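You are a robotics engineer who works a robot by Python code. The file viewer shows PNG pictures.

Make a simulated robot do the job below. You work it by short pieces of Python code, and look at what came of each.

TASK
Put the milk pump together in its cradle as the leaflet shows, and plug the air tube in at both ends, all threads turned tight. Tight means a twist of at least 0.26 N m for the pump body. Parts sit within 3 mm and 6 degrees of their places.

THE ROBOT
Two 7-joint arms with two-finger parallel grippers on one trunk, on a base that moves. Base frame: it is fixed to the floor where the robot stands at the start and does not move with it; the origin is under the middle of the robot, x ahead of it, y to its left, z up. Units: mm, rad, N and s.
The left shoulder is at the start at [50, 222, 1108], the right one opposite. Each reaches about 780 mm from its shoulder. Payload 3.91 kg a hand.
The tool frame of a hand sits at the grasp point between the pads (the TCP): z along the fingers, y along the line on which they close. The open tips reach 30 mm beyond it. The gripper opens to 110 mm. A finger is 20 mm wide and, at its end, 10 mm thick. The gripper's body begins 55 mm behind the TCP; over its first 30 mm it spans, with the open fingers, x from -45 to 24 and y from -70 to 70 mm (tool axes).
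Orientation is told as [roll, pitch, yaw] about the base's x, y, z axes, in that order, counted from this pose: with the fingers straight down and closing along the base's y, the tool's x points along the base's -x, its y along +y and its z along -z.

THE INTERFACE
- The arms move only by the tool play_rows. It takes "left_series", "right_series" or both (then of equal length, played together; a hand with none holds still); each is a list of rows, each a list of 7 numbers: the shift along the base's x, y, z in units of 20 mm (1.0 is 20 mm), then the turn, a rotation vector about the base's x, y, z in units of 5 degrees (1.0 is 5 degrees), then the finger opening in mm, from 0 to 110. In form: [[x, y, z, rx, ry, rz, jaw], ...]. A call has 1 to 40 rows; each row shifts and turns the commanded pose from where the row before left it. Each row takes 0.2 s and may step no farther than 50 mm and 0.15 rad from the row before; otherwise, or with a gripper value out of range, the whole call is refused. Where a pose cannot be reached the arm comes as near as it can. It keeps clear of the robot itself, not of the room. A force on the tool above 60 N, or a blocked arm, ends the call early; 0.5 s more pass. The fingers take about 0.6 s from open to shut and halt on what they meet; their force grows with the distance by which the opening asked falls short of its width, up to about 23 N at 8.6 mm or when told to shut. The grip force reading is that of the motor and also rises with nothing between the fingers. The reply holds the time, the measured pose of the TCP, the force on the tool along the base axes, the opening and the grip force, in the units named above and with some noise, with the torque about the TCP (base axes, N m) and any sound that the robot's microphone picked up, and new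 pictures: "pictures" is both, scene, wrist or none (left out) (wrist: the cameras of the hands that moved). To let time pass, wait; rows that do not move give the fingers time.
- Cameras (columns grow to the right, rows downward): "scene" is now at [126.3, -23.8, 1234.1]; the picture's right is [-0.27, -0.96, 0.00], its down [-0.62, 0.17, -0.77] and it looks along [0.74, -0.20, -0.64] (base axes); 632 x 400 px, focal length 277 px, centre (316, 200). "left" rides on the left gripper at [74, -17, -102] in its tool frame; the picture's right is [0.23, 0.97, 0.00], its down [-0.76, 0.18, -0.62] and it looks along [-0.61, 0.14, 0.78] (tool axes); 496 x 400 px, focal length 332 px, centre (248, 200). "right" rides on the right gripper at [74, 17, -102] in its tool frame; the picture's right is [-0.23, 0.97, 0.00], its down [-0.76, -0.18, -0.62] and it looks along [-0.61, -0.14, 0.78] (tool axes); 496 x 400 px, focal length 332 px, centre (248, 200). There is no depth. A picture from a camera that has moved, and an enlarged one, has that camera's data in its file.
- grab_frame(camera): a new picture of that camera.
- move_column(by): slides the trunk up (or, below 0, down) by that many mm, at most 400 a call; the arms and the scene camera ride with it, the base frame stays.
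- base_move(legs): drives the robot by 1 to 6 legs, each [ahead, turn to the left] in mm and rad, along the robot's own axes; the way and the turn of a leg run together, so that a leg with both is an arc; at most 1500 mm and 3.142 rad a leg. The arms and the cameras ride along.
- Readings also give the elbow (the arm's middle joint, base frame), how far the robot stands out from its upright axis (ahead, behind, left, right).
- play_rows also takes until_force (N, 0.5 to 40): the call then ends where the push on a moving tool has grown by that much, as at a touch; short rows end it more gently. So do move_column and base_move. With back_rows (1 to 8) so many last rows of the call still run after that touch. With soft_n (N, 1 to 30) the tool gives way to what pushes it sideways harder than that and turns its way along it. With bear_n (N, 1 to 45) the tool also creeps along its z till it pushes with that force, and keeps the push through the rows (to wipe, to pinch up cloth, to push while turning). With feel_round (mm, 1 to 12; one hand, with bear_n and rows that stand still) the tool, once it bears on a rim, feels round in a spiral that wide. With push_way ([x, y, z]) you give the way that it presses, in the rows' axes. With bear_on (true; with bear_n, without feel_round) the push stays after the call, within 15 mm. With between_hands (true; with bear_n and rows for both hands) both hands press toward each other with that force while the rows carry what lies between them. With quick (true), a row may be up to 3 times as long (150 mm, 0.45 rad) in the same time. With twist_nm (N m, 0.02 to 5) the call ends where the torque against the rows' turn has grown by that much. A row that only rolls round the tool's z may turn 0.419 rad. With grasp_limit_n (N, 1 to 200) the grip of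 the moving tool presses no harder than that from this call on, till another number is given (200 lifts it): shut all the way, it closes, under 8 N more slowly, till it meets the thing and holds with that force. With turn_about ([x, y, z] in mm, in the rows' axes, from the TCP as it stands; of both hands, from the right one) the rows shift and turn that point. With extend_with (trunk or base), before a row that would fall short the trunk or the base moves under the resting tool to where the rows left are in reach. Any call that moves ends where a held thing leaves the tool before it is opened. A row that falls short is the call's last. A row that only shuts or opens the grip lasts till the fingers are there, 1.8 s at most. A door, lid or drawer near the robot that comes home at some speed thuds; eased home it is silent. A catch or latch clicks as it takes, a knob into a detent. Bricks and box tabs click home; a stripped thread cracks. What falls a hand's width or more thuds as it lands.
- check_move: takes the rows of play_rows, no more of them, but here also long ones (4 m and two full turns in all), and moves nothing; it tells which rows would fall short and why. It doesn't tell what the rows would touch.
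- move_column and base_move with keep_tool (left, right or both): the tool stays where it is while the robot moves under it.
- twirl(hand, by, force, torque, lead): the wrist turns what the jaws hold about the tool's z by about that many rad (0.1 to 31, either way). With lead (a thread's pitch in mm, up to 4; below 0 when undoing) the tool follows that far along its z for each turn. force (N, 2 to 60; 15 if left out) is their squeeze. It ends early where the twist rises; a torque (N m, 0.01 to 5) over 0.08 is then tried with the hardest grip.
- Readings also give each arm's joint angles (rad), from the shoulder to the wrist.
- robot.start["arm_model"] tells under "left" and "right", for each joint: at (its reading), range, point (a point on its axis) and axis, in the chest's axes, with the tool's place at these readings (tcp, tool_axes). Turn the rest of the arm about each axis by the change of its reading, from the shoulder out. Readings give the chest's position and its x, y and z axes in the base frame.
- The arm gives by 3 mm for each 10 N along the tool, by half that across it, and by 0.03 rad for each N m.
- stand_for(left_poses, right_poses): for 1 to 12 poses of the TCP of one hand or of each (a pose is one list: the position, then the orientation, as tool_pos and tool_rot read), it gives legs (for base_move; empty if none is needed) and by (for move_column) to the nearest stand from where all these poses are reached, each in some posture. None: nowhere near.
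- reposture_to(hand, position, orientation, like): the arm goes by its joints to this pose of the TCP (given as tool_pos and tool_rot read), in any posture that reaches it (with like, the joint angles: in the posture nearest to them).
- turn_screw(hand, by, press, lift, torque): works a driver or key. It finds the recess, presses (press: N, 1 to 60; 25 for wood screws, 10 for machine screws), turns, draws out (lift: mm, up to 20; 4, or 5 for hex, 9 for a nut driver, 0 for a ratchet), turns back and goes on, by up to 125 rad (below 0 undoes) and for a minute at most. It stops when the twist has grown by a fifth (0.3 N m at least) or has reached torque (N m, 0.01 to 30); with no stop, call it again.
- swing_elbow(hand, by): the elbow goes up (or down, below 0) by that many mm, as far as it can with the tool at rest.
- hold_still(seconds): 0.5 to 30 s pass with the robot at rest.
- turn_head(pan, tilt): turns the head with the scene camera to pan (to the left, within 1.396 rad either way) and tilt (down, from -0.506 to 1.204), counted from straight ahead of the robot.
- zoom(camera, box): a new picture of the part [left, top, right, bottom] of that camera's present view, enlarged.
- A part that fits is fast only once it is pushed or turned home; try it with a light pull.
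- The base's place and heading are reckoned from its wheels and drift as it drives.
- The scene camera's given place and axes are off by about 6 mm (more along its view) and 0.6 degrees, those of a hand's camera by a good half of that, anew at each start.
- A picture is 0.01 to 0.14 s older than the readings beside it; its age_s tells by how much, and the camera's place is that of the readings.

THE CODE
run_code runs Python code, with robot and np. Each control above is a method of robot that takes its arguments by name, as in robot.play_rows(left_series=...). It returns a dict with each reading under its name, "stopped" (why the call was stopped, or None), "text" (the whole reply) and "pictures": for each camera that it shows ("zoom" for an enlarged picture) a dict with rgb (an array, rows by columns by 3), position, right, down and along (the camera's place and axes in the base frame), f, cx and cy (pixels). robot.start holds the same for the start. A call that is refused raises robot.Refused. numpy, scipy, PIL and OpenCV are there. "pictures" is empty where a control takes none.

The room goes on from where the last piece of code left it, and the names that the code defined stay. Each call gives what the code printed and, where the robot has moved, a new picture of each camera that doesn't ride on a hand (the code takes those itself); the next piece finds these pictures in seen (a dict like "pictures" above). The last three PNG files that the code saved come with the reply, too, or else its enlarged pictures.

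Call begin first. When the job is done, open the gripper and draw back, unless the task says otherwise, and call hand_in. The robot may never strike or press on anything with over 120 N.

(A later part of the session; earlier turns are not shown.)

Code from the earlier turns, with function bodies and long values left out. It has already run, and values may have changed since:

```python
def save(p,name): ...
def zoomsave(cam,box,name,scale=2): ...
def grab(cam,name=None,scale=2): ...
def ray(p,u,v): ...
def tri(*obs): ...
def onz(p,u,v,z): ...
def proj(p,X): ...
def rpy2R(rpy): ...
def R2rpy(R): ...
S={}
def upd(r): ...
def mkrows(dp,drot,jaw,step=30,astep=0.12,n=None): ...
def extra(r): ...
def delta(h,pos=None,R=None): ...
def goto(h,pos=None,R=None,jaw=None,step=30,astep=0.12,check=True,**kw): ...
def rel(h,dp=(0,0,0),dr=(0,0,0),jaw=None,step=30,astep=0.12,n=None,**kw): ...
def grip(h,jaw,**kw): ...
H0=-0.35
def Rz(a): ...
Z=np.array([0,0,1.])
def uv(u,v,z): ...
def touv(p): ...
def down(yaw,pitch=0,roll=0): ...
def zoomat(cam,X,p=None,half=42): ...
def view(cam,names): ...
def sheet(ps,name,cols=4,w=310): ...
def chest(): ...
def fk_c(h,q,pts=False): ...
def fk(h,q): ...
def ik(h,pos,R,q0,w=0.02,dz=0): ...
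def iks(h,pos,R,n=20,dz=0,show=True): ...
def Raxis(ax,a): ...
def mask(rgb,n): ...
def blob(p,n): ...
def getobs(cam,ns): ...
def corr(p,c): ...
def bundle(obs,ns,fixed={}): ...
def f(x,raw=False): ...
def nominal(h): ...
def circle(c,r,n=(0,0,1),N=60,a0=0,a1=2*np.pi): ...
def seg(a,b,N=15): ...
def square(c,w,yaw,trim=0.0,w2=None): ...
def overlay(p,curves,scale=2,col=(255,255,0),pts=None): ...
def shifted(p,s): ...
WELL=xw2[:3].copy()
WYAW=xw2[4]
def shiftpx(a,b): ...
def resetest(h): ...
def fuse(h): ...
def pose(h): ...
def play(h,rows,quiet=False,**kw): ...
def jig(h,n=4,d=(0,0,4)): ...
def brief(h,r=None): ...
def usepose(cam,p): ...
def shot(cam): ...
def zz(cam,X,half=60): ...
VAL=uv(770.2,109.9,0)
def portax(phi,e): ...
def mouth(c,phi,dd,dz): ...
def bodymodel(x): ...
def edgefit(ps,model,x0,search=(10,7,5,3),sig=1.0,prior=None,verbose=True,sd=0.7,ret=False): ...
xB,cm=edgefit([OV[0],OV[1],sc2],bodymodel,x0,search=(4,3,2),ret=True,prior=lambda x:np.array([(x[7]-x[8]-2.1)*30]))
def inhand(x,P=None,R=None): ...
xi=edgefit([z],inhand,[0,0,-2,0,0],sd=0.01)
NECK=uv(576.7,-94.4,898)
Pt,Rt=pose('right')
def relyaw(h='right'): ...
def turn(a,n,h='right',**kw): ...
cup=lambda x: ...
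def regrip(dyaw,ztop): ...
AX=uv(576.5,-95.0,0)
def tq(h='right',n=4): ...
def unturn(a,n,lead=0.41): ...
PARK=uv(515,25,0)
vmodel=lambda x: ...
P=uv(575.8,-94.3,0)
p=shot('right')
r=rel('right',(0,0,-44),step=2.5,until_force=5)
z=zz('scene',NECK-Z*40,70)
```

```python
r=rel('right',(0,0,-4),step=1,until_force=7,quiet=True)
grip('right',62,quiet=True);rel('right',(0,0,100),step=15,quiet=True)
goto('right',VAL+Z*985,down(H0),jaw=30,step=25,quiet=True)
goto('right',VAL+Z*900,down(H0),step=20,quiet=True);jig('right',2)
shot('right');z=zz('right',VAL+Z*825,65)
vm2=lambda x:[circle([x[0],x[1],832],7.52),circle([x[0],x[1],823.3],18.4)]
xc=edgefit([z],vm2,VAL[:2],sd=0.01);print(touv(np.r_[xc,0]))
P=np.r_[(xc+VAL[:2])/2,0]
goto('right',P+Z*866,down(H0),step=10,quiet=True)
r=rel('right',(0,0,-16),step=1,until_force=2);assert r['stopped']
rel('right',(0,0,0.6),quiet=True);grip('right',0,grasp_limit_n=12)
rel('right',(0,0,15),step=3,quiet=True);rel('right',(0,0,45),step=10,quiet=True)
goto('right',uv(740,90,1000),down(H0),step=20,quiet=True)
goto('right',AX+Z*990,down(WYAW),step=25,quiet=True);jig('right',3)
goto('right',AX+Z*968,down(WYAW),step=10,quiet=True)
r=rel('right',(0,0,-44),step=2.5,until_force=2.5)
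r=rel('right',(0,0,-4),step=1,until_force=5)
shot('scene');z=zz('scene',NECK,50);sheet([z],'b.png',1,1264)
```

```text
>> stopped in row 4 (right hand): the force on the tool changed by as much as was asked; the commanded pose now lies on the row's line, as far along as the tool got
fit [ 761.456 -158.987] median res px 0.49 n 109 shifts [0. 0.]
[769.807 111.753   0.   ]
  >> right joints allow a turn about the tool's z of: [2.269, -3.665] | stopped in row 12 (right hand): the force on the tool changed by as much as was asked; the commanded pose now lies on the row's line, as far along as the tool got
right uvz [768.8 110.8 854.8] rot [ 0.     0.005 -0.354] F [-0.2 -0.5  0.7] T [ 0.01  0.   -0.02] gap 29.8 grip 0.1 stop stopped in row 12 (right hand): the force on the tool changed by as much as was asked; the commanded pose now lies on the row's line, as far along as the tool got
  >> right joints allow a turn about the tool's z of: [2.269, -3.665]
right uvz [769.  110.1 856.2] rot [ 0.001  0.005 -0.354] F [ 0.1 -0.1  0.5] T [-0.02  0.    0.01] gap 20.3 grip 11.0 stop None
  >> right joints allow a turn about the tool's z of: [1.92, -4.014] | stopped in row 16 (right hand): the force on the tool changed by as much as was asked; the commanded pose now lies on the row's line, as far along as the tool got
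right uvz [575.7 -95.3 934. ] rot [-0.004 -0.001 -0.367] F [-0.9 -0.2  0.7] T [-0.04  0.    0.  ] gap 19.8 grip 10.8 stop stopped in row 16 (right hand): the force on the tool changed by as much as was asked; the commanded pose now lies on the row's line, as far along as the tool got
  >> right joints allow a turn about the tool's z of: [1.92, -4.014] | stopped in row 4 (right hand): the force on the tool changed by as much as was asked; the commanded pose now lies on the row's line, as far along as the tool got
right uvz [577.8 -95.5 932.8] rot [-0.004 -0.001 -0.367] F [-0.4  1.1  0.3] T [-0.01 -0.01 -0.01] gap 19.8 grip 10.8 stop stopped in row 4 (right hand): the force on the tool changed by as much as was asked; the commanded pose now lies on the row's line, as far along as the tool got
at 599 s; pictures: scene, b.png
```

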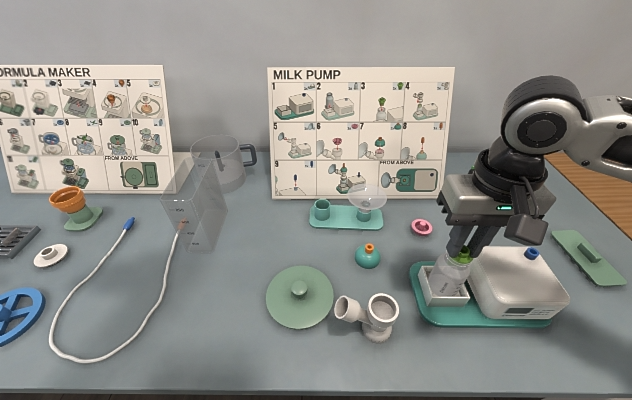

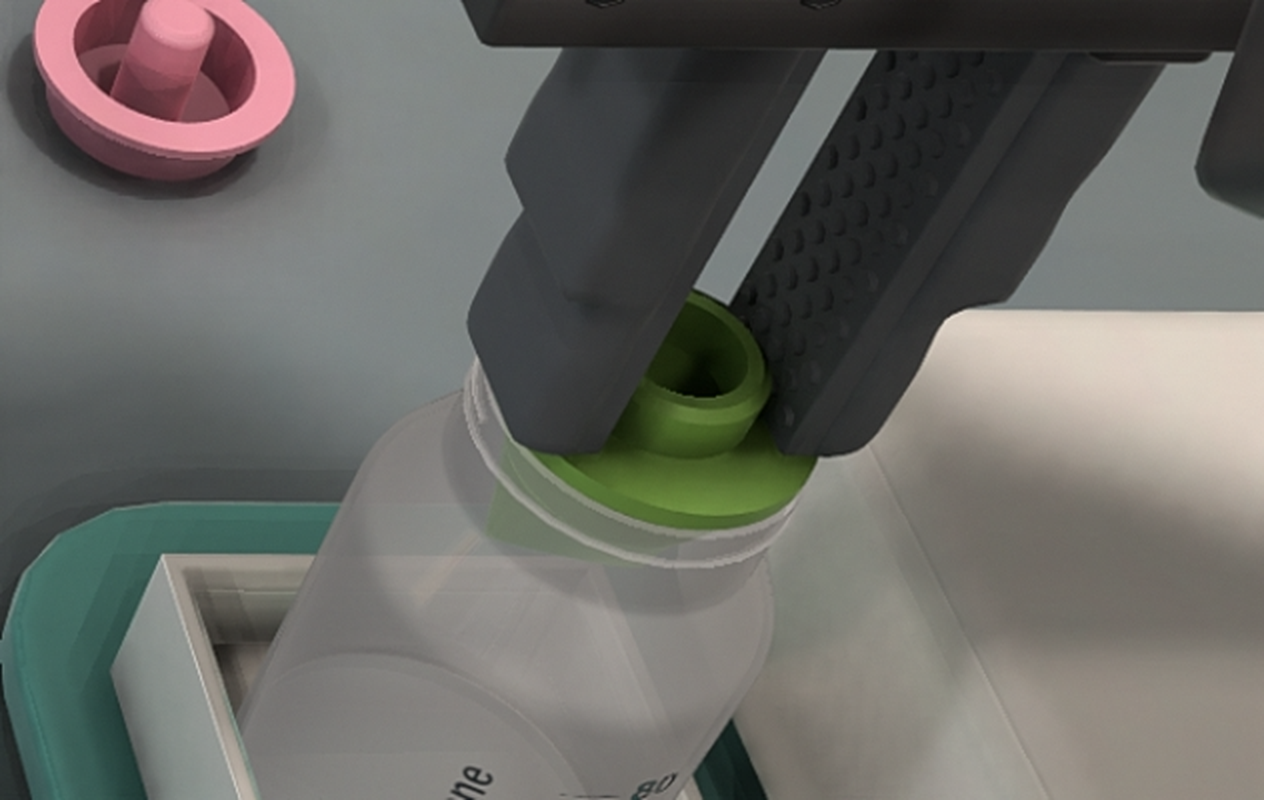

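```python
rel('right',(0,0,1),quiet=True);rel('right',dr=(0,0,0.22),astep=0.06,quiet=True)
r=rel('right',(0,0,-4),step=1,until_force=4,quiet=True)
grip('right',34,quiet=True);rel('right',(0,0,55),step=10,quiet=True)
shot('scene');z=zz('scene',NECK,50);sheet([z],'a.png',1,1264)
goto('right',PARK+Z*985,down(H0-0.7),jaw=70,quiet=True)
goto('right',PARK+Z*960,down(H0-1.57),quiet=True);jig('right',2)
shot('right');z=zz('right',PARK+Z*855,120)
xc=edgefit([z],cup,np.r_[PARK[:2],855],sd=0.01,prior=lambda x:np.array([(x[2]-855)*10]));print(touv(xc))
sheet([overlay(z,bodymodel(np.r_[xc,H0+1.57,xB[4:]]))],'b.png',1,992)
```

```text
>> stopped in row 4 (right hand): the force on the tool changed by as much as was asked; the commanded pose now lies on the row's line, as far along as the tool got
fit [ 493.338 -153.435  854.954] median res px 0.23 n 116 shifts [-0.  0.]
[516.04   25.032 854.954]
at 612 s; pictures: scene, a.png, b.png
```

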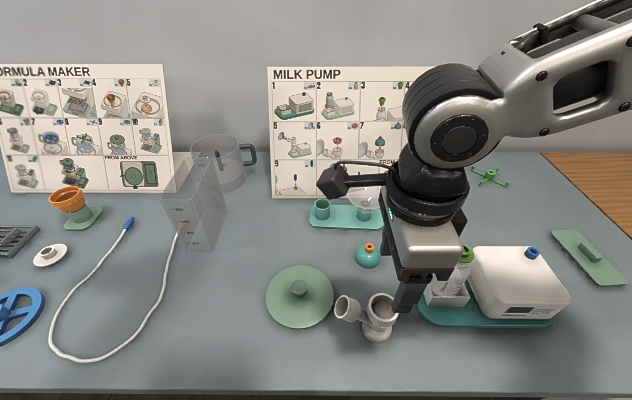

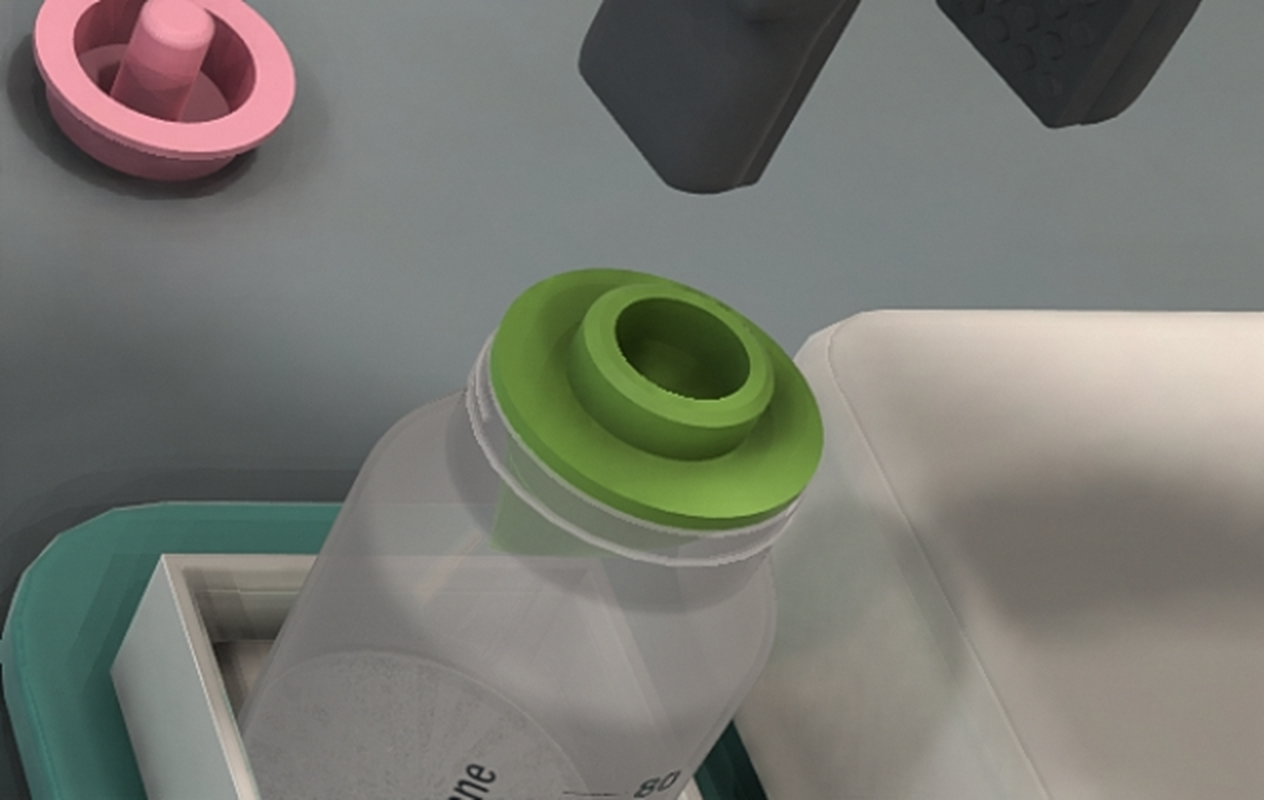

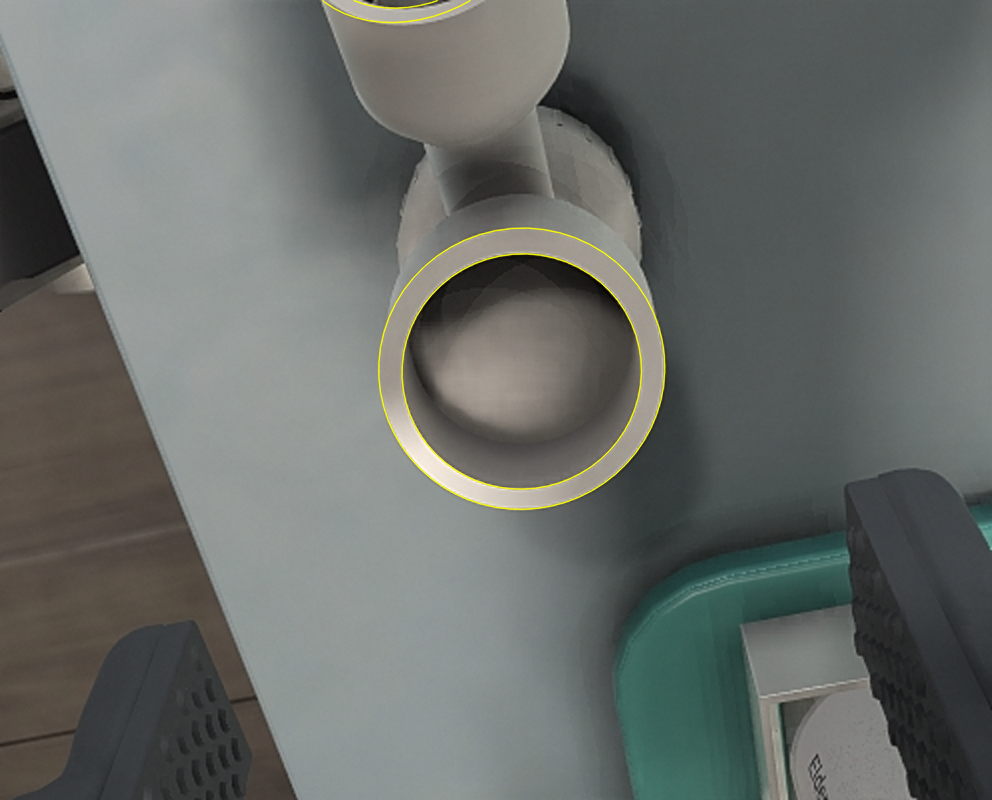

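```python
P=uv(515.6,25.2,0)
goto('right',P+Z*900,down(H0-1.57),step=15,quiet=True)
r=goto('right',P+Z*853,down(H0-1.57),step=6,until_force=3);assert not r['stopped']
grip('right',0,grasp_limit_n=10,quiet=True);grip('right',0,grasp_limit_n=200)
rel('right',(0,0,15),step=5,quiet=True);rel('right',(0,0,145),step=20,quiet=True)
goto('right',P+Z*1013,down(H0+0.3),quiet=True)
goto('right',AX+Z*1010,down(H0+2.13),step=20,quiet=True);jig('right',3)
goto('right',AX+Z*992,down(H0+2.13),step=10)
shot('right');Pt,Rt=pose('right');z=zz('right',Pt-Z*15,115)
xi=edgefit([z],inhand,[0,0,-2,0,0],sd=0.01)
sheet([overlay(z,inhand(xi)+[circle(Pt-Z*71,23.5)])],'a.png',1,992)
r=rel('right',(0,0,-34),step=2,until_force=4)
shot('scene');z=zz('scene',NECK+Z*10,70);sheet([z],'b.png',1,1264)
```

```text
Traceback (most recent call last):
  File "code62", line 3, in <module>
    r=goto('right',P+Z*853,down(H0-1.57),step=6,until_force=3);assert not r['stopped']
  File "code6", line 28, in goto
    if 'every row is in reach' not in t: raise RuntimeError(t)
                                         ^^^^^^^^^^^^^^^^^^^^^
RuntimeError: right hand would fall short: row 6, 9 (row 6: joint 3, 7 at its end (1 is at the shoulder); short by 6.0 mm and 0.0 rad; another posture of the arm reaches the last pose; with extend_with the robot looks for a place from which the rows are in reach)
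at 614 s; pictures: scene
```

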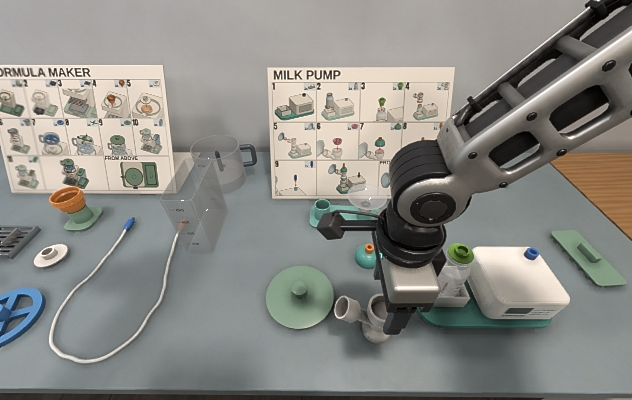

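```python
print(S['right_joint angles'])
goto('right',P+Z*900,down(H0-1.3),step=15,quiet=True);print(S['right_joint angles'])
r=goto('right',P+Z*853,down(H0-1.3),step=6,until_force=3);assert not r['stopped']
grip('right',0,grasp_limit_n=10,quiet=True);grip('right',0,grasp_limit_n=200)
OFF=1.57-relyaw()
rel('right',(0,0,15),step=5,quiet=True);rel('right',(0,0,145),step=20,quiet=True)
goto('right',P+Z*1013,down(H0+0.5),quiet=True)
goto('right',AX+Z*1010,down(H0+5.271-OFF),step=20,quiet=True);jig('right',3)
goto('right',AX+Z*992,down(H0+5.271-OFF),step=10)
shot('right');Pt,Rt=pose('right');z=zz('right',Pt-Z*15,115)
xi=edgefit([z],inhand,[0,0,-2,0,0],sd=0.01)
sheet([overlay(z,inhand(xi)+[circle(Pt-Z*71,23.5)])],'a.png',1,992)
r=rel('right',(0,0,-34),step=2,until_force=4)
shot('scene');z=zz('scene',NECK+Z*10,70);sheet([z],'b.png',1,1264)
```

```text
[2.318, 0.229, -2.485, 2.224, 1.946, -0.663, 3.014]
[2.283, 0.272, -2.449, 2.222, 1.909, -0.714, 2.768]
  >> right joints allow a turn about the tool's z of: [0.0, -5.934]
right uvz [515.9  25.1 853. ] rot [-0.003  0.001 -1.646] F [0.4 0.1 0.2] T [-0.02  0.03 -0.01] gap 69.8 grip 0.0 stop None
  >> right joints allow a turn about the tool's z of: [0.0, -5.934]
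right uvz [515.9  25.1 853. ] rot [-0.001  0.002 -1.649] F [0.8 0.2 0. ] T [ 0.01 -0.02 -0.02] gap 42.3 grip 22.7 stop None
  >> right joints allow a turn about the tool's z of: [4.363, -1.571]
right uvz [576.6 -94.9 992. ] rot [0.003 0.001 2.053] F [ 0.5  0.5 -0.4] T [-0.03 -0.04  0.  ] gap 42.3 grip 22.4 stop None
fit [ 1.575  0.196 -1.356  0.006  0.001] median res px 0.26 n 114 shifts [-0. -0.]
  >> right joints allow a turn about the tool's z of: [4.363, -1.571] | stopped in row 15 (right hand): the force on the tool changed by as much as was asked; the commanded pose now lies on the row's line, as far along as the tool got
right uvz [575.8 -95.4 966.2] rot [0.002 0.001 2.054] F [ 0.4 -0.4  0.8] T [ 0.01 -0.02  0.01] gap 42.3 grip 22.4 stop stopped in row 15 (right hand): the force on the tool changed by as much as was asked; the commanded pose now lies on the row's line, as far along as the tool got
at 638 s; pictures: scene, a.png, b.png
```

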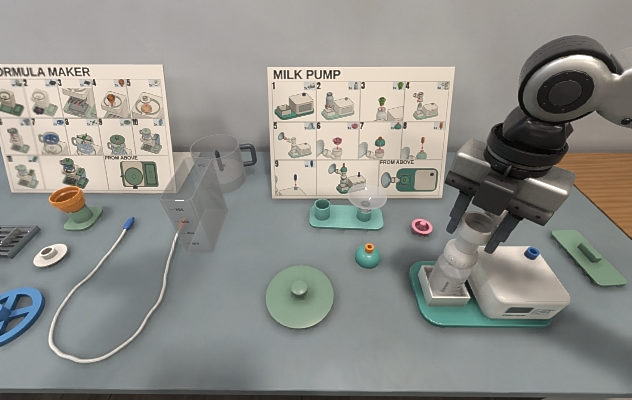

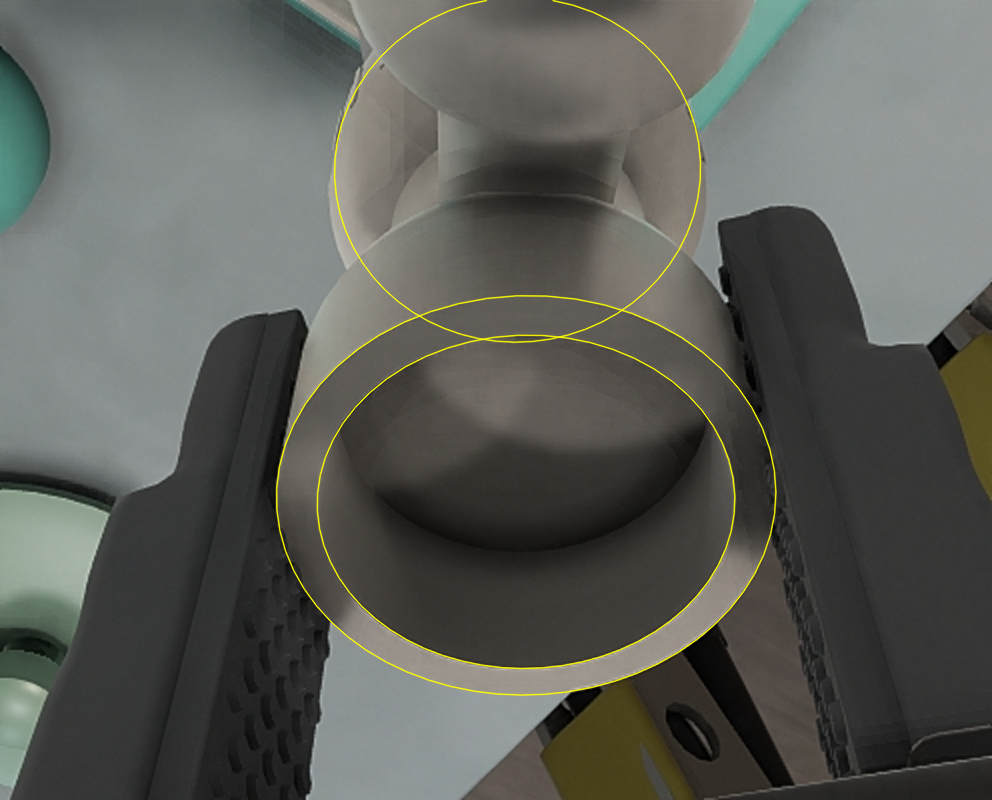

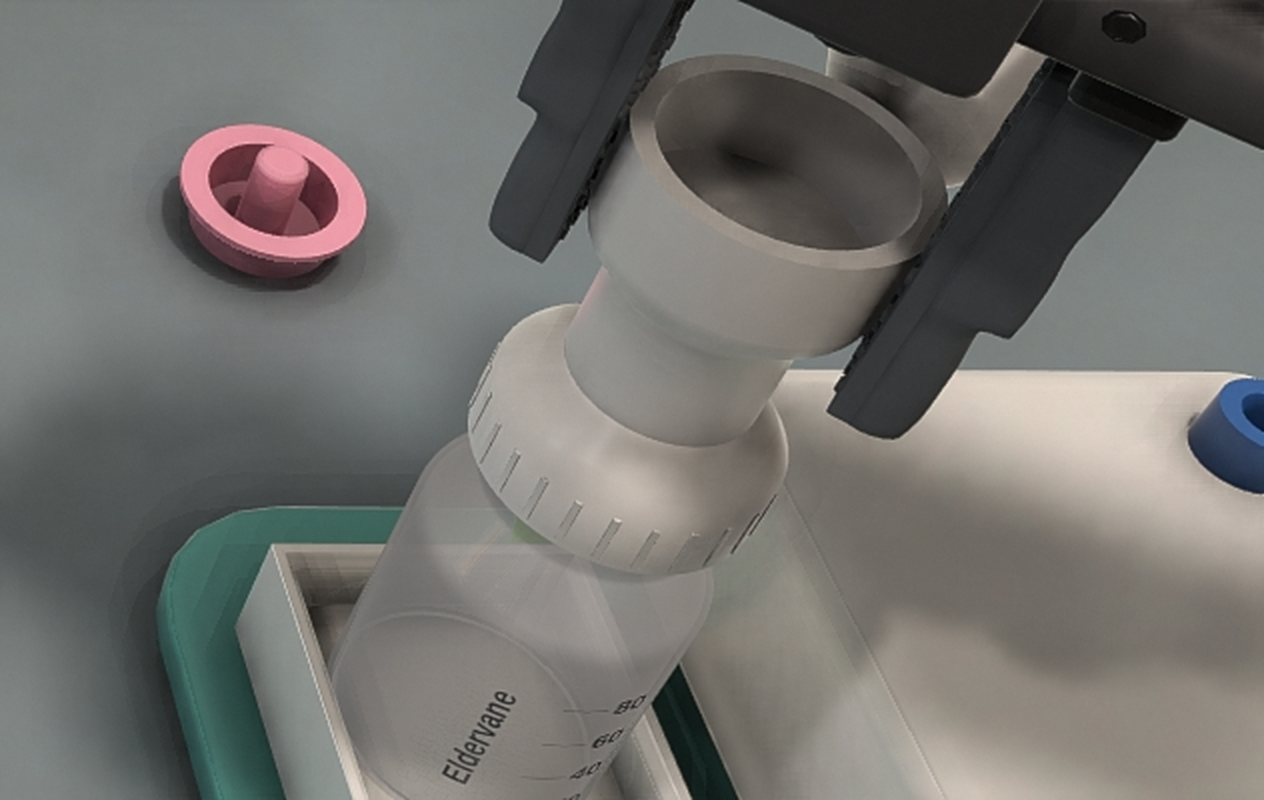

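```python
tot=0
for i in range(6):
    r=turn(-0.68,8,bear_n=5,twist_nm=0.15,turn_about=[float(a) for a in pose('right')[1]@[1.0,0,0]]);tot+=0.68
    if r['stopped']: break
print('azimuth',relyaw()+OFF)
shot('scene');z=zz('scene',NECK+Z*10,70);sheet([z],'b.png',1,1264)
```

```text
yaw 1.723 uvz [577.  -93.9 966.6] F [0.4, 0.3, 4.3] T [0.03, 0.06, 0.04] gap 42.3 q7 -0.668 None
yaw 1.042 uvz [577.6 -94.6 967.4] F [0.3, 0.7, 4.5] T [-0.03, 0.11, 0.04] gap 42.3 q7 0.009 None
yaw 0.364 uvz [578.4 -94.3 966.2] F [0.0, 0.7, 4.6] T [-0.01, 0.05, 0.06] gap 42.3 q7 0.682 None
yaw -0.319 uvz [578.1 -96.4 964.8] F [0.2, -0.4, 5.1] T [-0.01, 0.05, 0.06] gap 42.3 q7 1.361 None
yaw -0.996 uvz [577.  -96.2 964.7] F [-0.7, 0.0, 4.1] T [0.15, 0.0, 0.05] gap 42.3 q7 2.044 None
yaw -1.673 uvz [577.  -96.6 964.2] F [0.7, -0.5, 4.5] T [0.03, -0.01, 0.05] gap 42.3 q7 2.717 None
azimuth 1.195499695269349
at 651 s; pictures: scene, b.png
```

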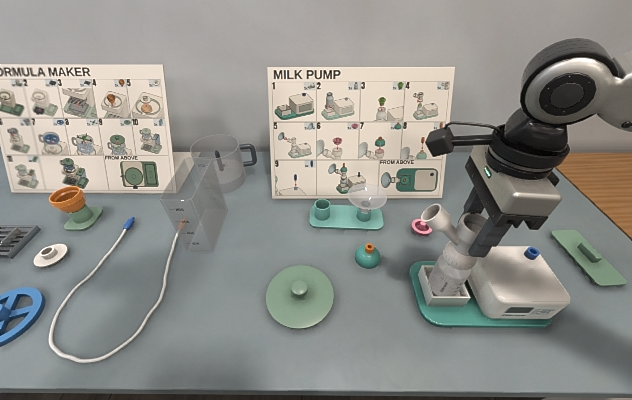

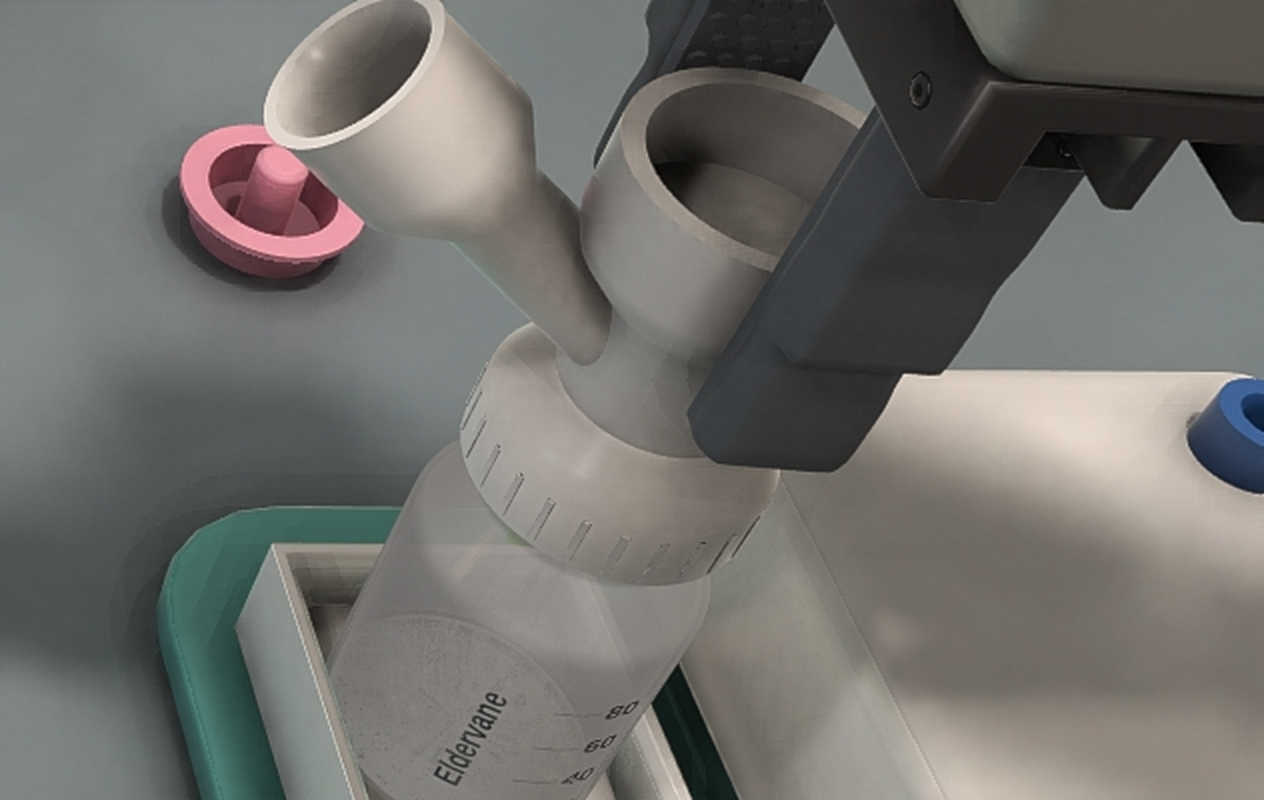

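```python
regrip(OFF,965.8);OFF=0
for i in range(4):
    r=turn(-0.72,8,bear_n=5,twist_nm=0.15)
    if r['stopped']: break
assert not r['stopped']
regrip(np.pi,964.8);OFF=np.pi
for i in range(4):
    r=turn(-0.55,7,bear_n=5,twist_nm=0.15)
    if r['stopped']: break
print('azimuth',relyaw()+OFF)
shot('scene');z=zz('scene',NECK+Z*10,70);sheet([z],'b.png',1,1264)
```

```text
fit [ 508.918 -287.43   966.405] median res px 0.22 n 121 shifts [-0.  0.]
cup [576.623 -95.497 966.405]
  >> right joints allow a turn about the tool's z of: [3.142, -2.793]
right uvz [576.5 -94.9 963.9] rot [0.006 0.    0.842] F [-0.5  0.5  0.1] T [-0.02  0.03 -0.01] gap 43.4 grip 22.0 stop None
yaw 0.478 uvz [576.4 -94.8 964. ] F [-0.1, -1.6, 4.3] T [0.02, 0.05, 0.02] gap 43.4 q7 0.59 None
yaw -0.246 uvz [577.4 -95.5 963. ] F [1.0, -1.4, 4.8] T [-0.07, -0.18, 0.05] gap 43.4 q7 1.311 None
yaw -0.968 uvz [578.1 -94.1 961.5] F [0.7, -2.0, 3.6] T [-0.12, -0.17, 0.02] gap 43.4 q7 2.04 None
yaw -1.685 uvz [577.7 -94.  961.2] F [0.0, -1.4, 4.0] T [-0.12, -0.08, 0.03] gap 43.4 q7 2.758 None
fit [ 508.836 -286.837  965.284] median res px 0.24 n 120 shifts [-0.  0.]
cup [576.343 -94.968 965.284]
  >> right joints allow a turn about the tool's z of: [3.316, -2.618]
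right uvz [576.4 -94.9 962.7] rot [-0.004 -0.002  1.111] F [0.1 0.1 0. ] T [0.   0.01 0.02] gap 43.1 grip 22.3 stop None
yaw 0.910 uvz [576.8 -94.8 962.2] F [-0.5, 0.0, 6.9] T [0.0, 0.13, 0.03] gap 43.1 q7 0.164 None
yaw 0.358 uvz [576.9 -94.7 962. ] F [-0.3, -1.7, 6.3] T [0.0, 0.02, 0.06] gap 43.1 q7 0.716 None
yaw -0.190 uvz [577.  -94.7 961.8] F [-0.1, -1.1, 6.3] T [-0.01, 0.02, 0.04] gap 43.1 q7 1.265 None
yaw -0.738 uvz [578.1 -96.1 961.7] F [0.0, -1.4, 6.6] T [-0.05, -0.07, 0.09] gap 43.1 q7 1.81 None
azimuth 2.403592653589793
at 697 s; pictures: scene, b.png
```

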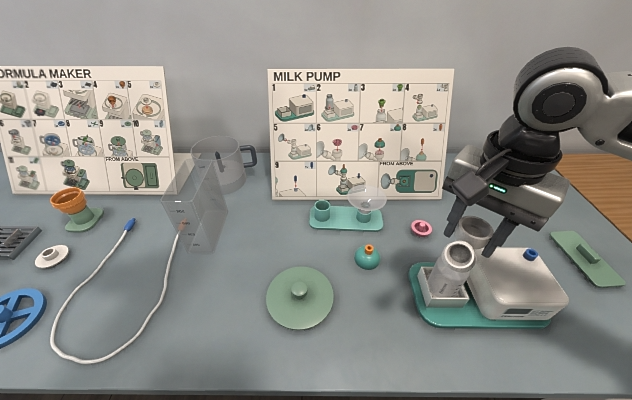

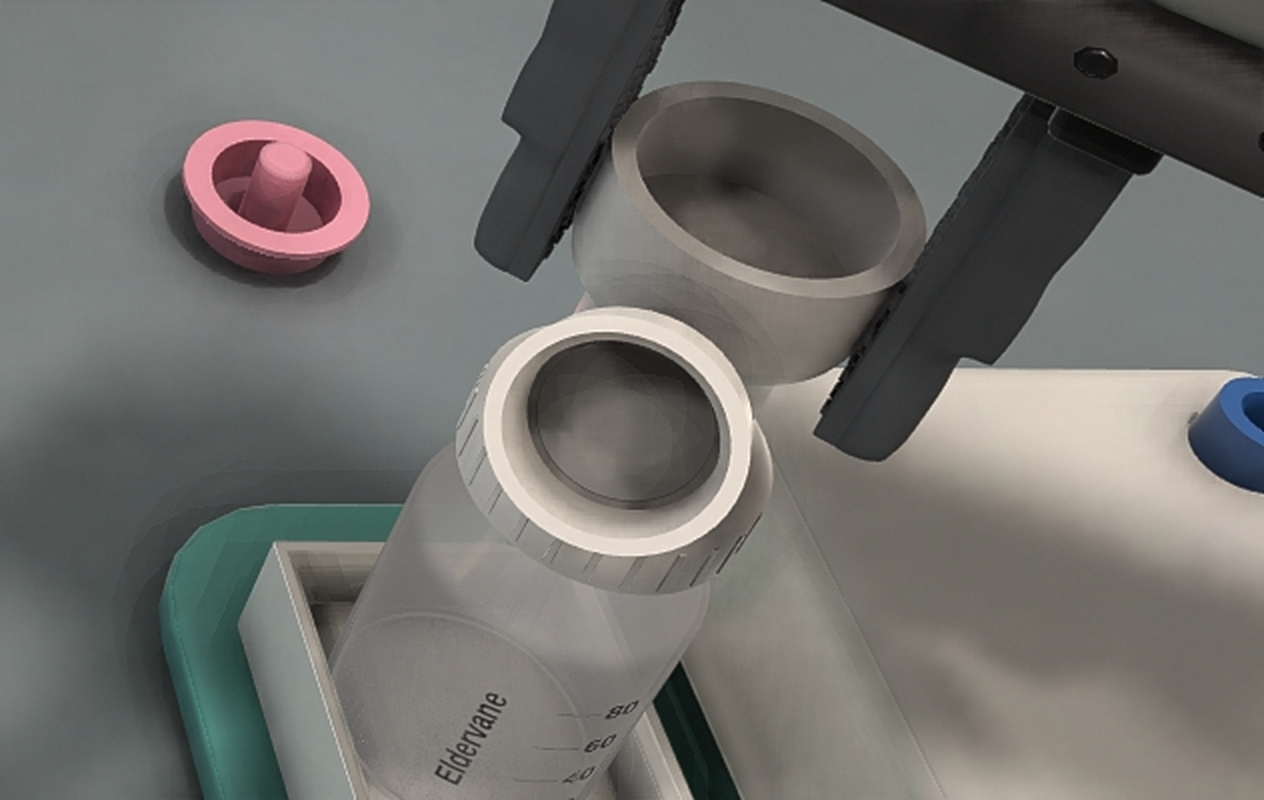

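```python
rel('right',(0,0,0.6),quiet=True)
CURVE=[]
while True:
    az=S['right_tool_rot'][2]-H0+OFF
    st=0.1 if az>1.8 else 0.04
    if az-st<1.53: break
    play('right',[[0,0,0,0,0,float(np.degrees(-st/2)/5),0]]*2,quiet=True)
    T,F=tq(n=5);az=S['right_tool_rot'][2]-H0+OFF;CURVE.append((az,T[2]));print('az %.3f'%az,T,F)
    if T[2]>0.36: break
shot('scene');z=zz('scene',NECK+Z*10,70);sheet([z],'b.png',1,1264)
```

```text
az 2.302 [-0.16  -0.072  0.032] [ 1.   -1.76  3.84]
az 2.203 [0.026 0.07  0.06 ] [-0.08 -0.76  4.4 ]
az 2.107 [-0.078 -0.134  0.08 ] [ 1.5  -1.34  4.2 ]
az 2.005 [-0.004  0.1    0.128] [ 0.1  -1.1   4.98]
az 1.902 [-0.012  0.082  0.154] [-0.08 -2.    6.84]
az 1.809 [-0.06  -0.08   0.188] [-0.06 -0.8   4.48]
az 1.709 [0.02  0.07  0.236] [ 0.34 -1.1   4.64]
az 1.669 [-0.046  0.006  0.25 ] [ 0.82 -1.76  4.32]
az 1.632 [ 0.054 -0.062  0.29 ] [ 1.04 -0.76  3.36]
az 1.589 [-0.044 -0.044  0.268] [ 0.98 -1.2   3.9 ]
az 1.548 [-0.092 -0.138  0.286] [ 1.1  -1.14  3.84]
at 734 s; pictures: scene, b.png
```

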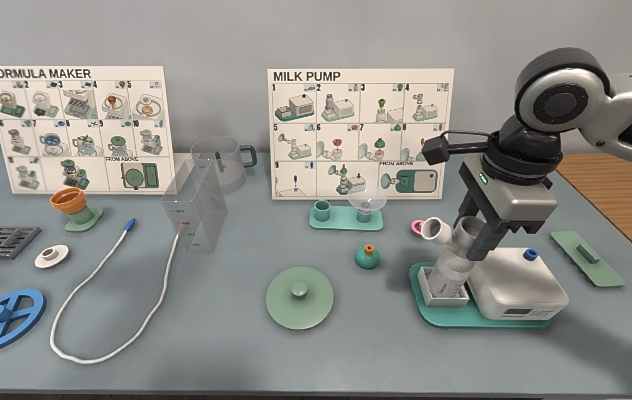

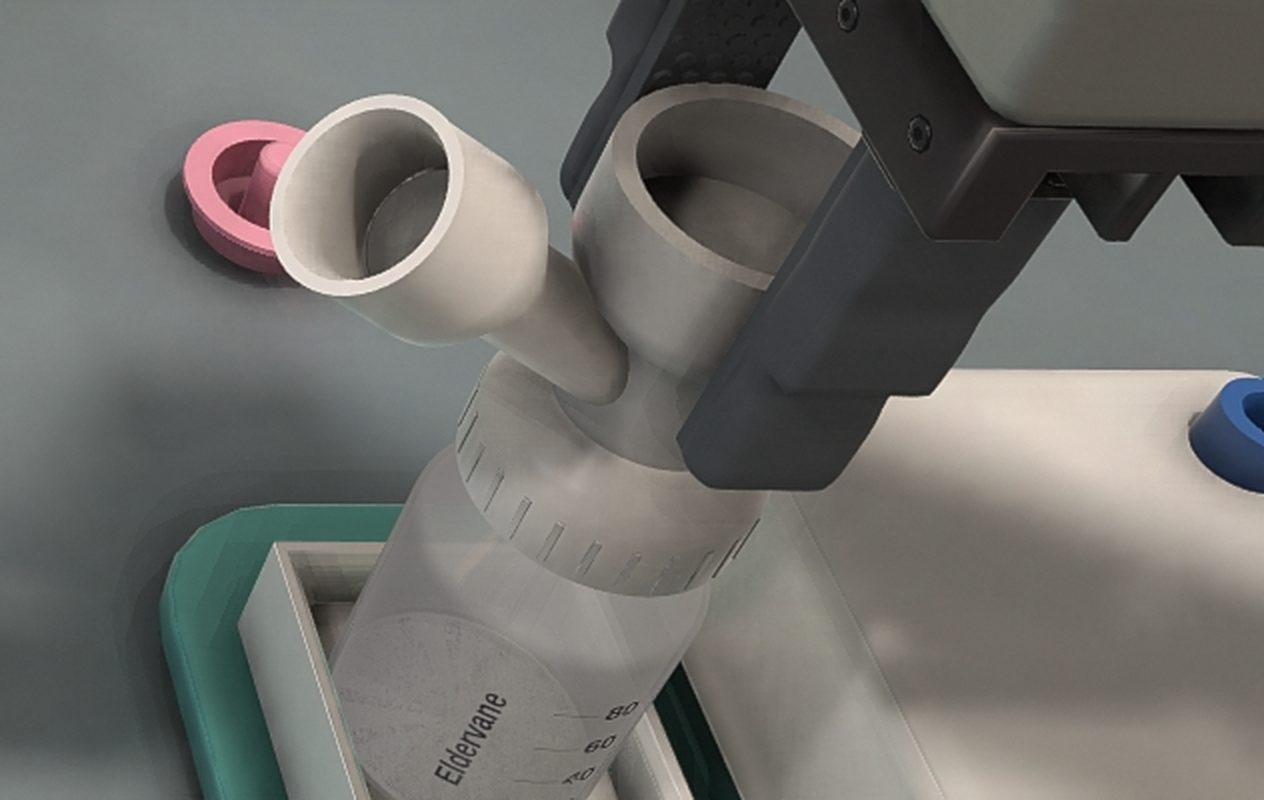

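```python
print(np.polyfit(*np.array(CURVE)[2:].T,1),np.polyval(np.polyfit(*np.array(CURVE)[2:].T,1),1.548))
YH=relyaw()
grip('right',66,quiet=True);rel('right',(0,0,62),step=15,quiet=True)
def bodyviews(lst):
    out=[]
    for (u,v,z,yaw) in lst:
        goto('right',uv(u,v,z),down(H0+yaw),jaw=110,quiet=True);jig('right',2)
        shot('right');out.append(zz('right',uv(576.5,-65,963),115))
    return out
PV=bodyviews([(590,10,1045,-1.4),(545,-60,1050,0.2),(600,-35,1060,-0.8)])
x0=np.r_[AX[:2],964,H0+1.556,xB[4:]]
xP,cm=edgefit(PV,bodymodel,x0,search=(10,7,4,3,2),ret=True,prior=lambda x:np.array([(x[7]-x[8]-2.1)*3]))
print(touv(xP[:3]),'az',xP[3]-H0,'target',WYAW+np.pi/2-H0,'elev',np.degrees(xP[6]))
sheet([overlay(p,bodymodel(xP)) for p in cm],'a.png',2,620)
```

```text
[-0.381  0.885] 0.2950400549381873
fit [ 508.992 -286.841  963.75     1.235   62.474   -1.154    0.685   15.076   14.9  ] median res px 0.26 n 583 shifts [ 0.1 -0.5 -0.8 -0.   0.2 -0.1]
[576.49  -94.918 963.75 ] az 1.585119328566658 target 1.556273024233056 elev 39.26816646057407
at 752 s; pictures: scene, a.png
```

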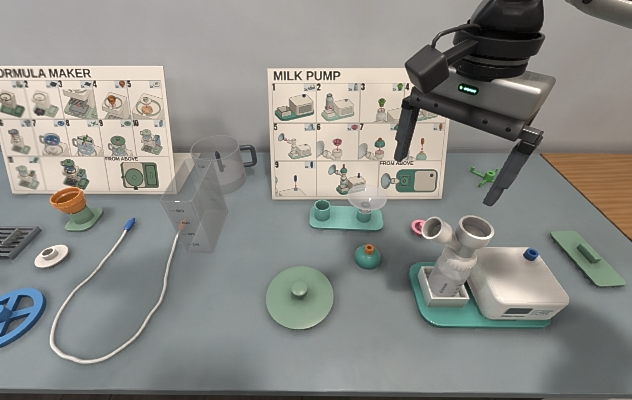

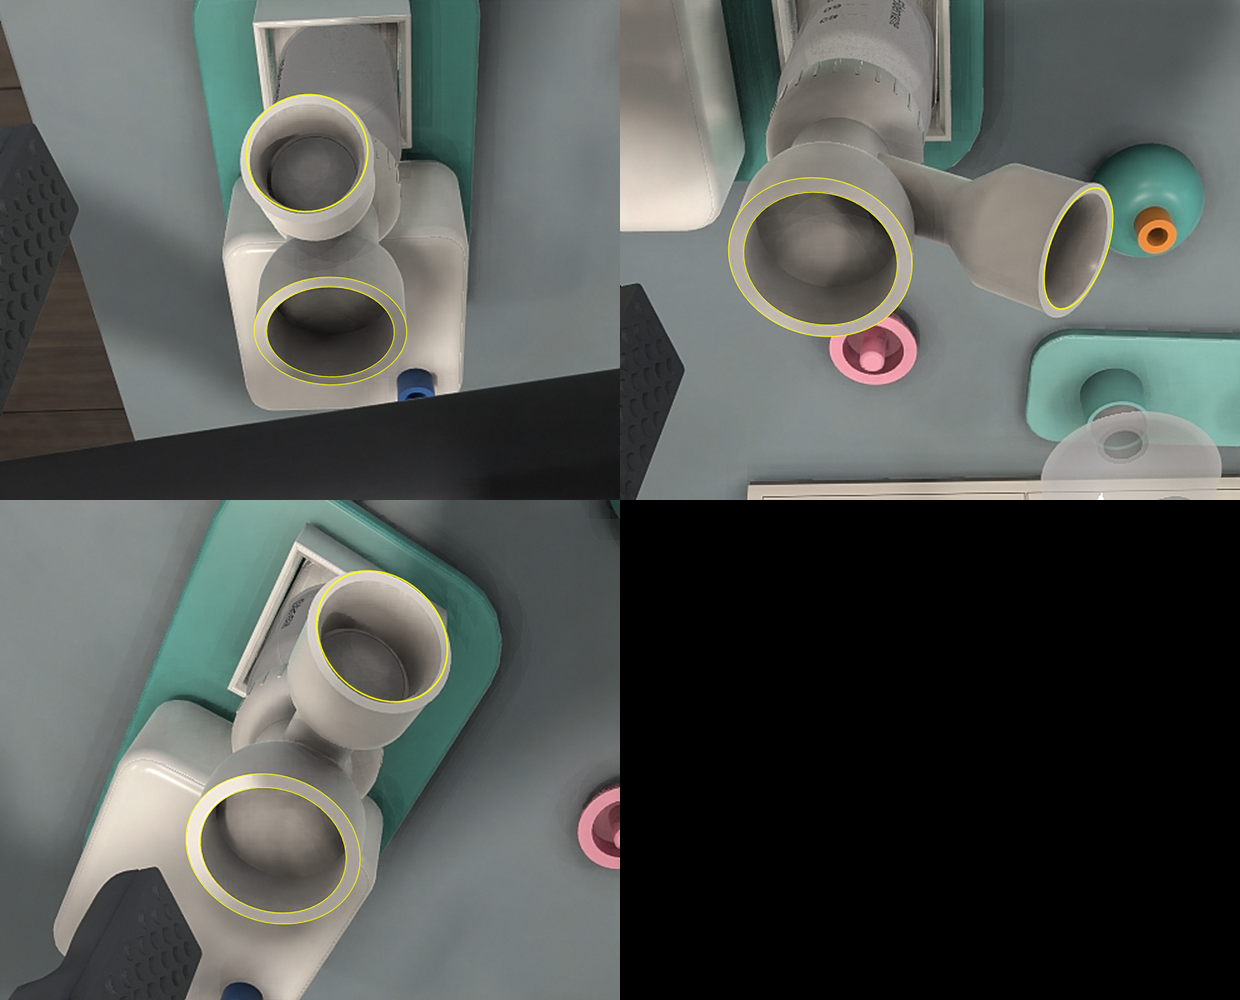

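```python
k=1.25
m=tri((cm[0],307/k,158/k),(cm[1],456/k,250/k),(cm[2],379/k,141/k));print(m)
d=m[0]-xP[:3]
x0=np.r_[xP[:3],np.arctan2(d[1],d[0]),np.linalg.norm(d[:2]),d[2],0.62,16.4,14.0];print(x0)
xP,cm=edgefit(PV,bodymodel,x0,search=(3,2.5,2),ret=True,sig=0.8,prior=lambda x:np.array([(x[7]-x[8]-2.3)*10]))
print(touv(xP[:3]),'az',xP[3]-H0,'target',WYAW+np.pi/2-H0,'elev',np.degrees(xP[6]))
def ports(x):
    M=mouth(x[:3],x[3],x[4],x[5]);a=portax(x[3],x[6]);return bodymodel(x)+[circle(M-20*a,12.5,a)]
sheet([overlay(p,ports(xP)) for p in cm],'a.png',2,620)
```

```text
(array([ 528.862, -228.815,  963.318]), [0.3, 0.2, 0.2])
[ 508.992 -286.841  963.75     1.241   61.334   -0.432    0.62    16.4     14.   ]
fit [ 508.992 -286.805  963.798    1.236   61.482   -0.13     0.65    16.576   14.198] median res px 0.22 n 677 shifts [ 0.1 -0.5 -0.8 -0.   0.2 -0.1]
[576.478 -94.885 963.798] az 1.5861860821641685 target 1.556273024233056 elev 37.21704395238746
at 752 s; pictures: a.png
```

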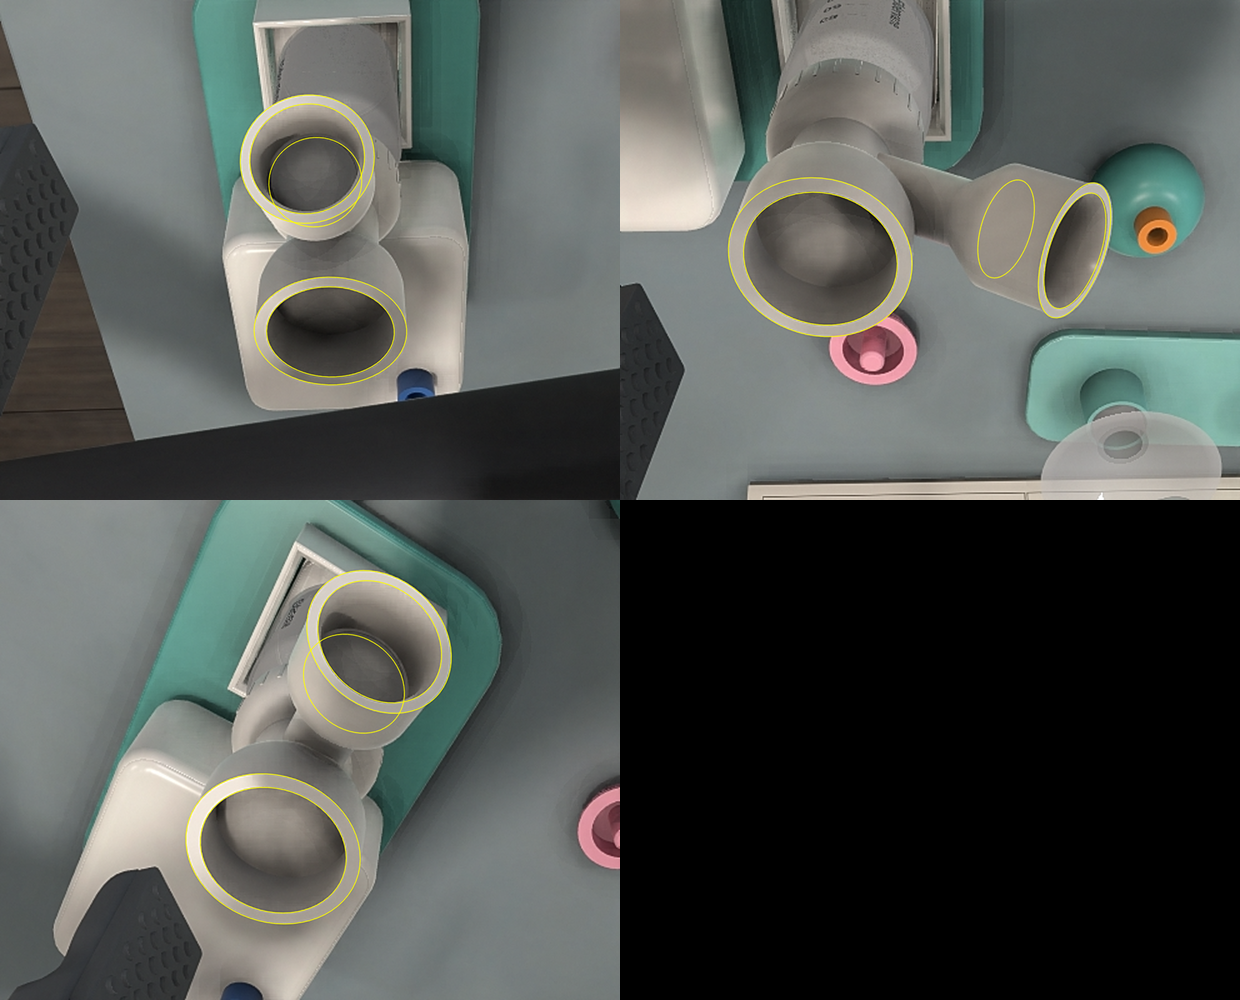

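```python
AX=uv(576.5,-94.9,0)
goto('right',AX+Z*1040,down(H0+0.4),jaw=66,quiet=True)
goto('right',AX+Z*1025,down(H0+1.586),quiet=True);jig('right',3)
goto('right',AX+Z*995,down(H0+1.586),step=12,quiet=True)
r=goto('right',AX+Z*962,down(H0+1.586),step=5,until_force=3,quiet=True);assert not r['stopped']
grip('right',0,grasp_limit_n=8,quiet=True);grip('right',0,grasp_limit_n=200)
rel('right',(0,0,-0.8),quiet=True)
print(tq())
for i in range(6):
    play('right',[[0,0,0,0,0,float(np.degrees(-0.02)/5),0]],quiet=True)
    T,F=tq(n=6);print('hand yaw %.3f'%(S['right_tool_rot'][2]-H0),T,F)
    if T[2]>0.335: break
```

```text
>> right joints allow a turn about the tool's z of: [3.491, -2.443]
right uvz [576.4 -94.8 962. ] rot [-0.001  0.002  1.233] F [-0.5 -0.1 -0.2] T [0.09 0.17 0.  ] gap 43.7 grip 22.2 stop None
(array([0.045, 0.12 , 0.028]), array([-0.475,  0.075,  2.35 ]))
hand yaw 1.574 [0.002 0.043 0.223] [-0.133 -0.75   2.533]
hand yaw 1.554 [0.013 0.033 0.277] [ 0.183 -0.717  2.633]
hand yaw 1.534 [0.06  0.007 0.275] [0.783 0.3   2.383]
hand yaw 1.514 [-0.023  0.023  0.285] [0.283 0.217 2.917]
hand yaw 1.496 [-0.002  0.032  0.292] [ 0.183 -0.233  3.05 ]
hand yaw 1.476 [0.015 0.038 0.287] [ 0.283 -0.267  2.567]
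at 789 s; pictures: scene
```

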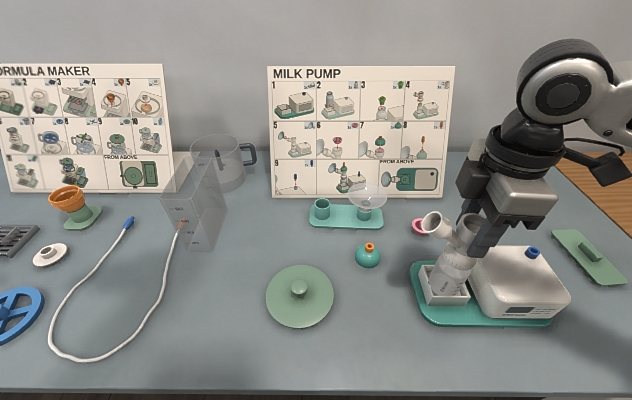

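```python
print(tq(n=10))
for i in range(3):
    upd(robot.hold_still(seconds=2));print(S['right_wrist_torque'],S['right_contact_force'])
shot('scene');z=zz('scene',NECK+Z*10,70);sheet([z],'b.png',1,1264)
p=shot('right');sheet([overlay(p,square(WELL,61.2,WYAW)+bodymodel(np.r_[xP[:3],H0+1.5,xP[4:]]))],'a.png',1,992)
```

```text
(array([-0.009,  0.027,  0.224]), array([ 0.42, -0.05,  2.8 ]))
[-0.01, 0.02, 0.19] [0.6, -0.6, 1.9]
[-0.03, 0.0, 0.22] [0.2, 0.4, 2.4]
[0.01, 0.03, 0.19] [1.1, -0.5, 1.8]
at 801 s; pictures: scene, b.png, a.png
```

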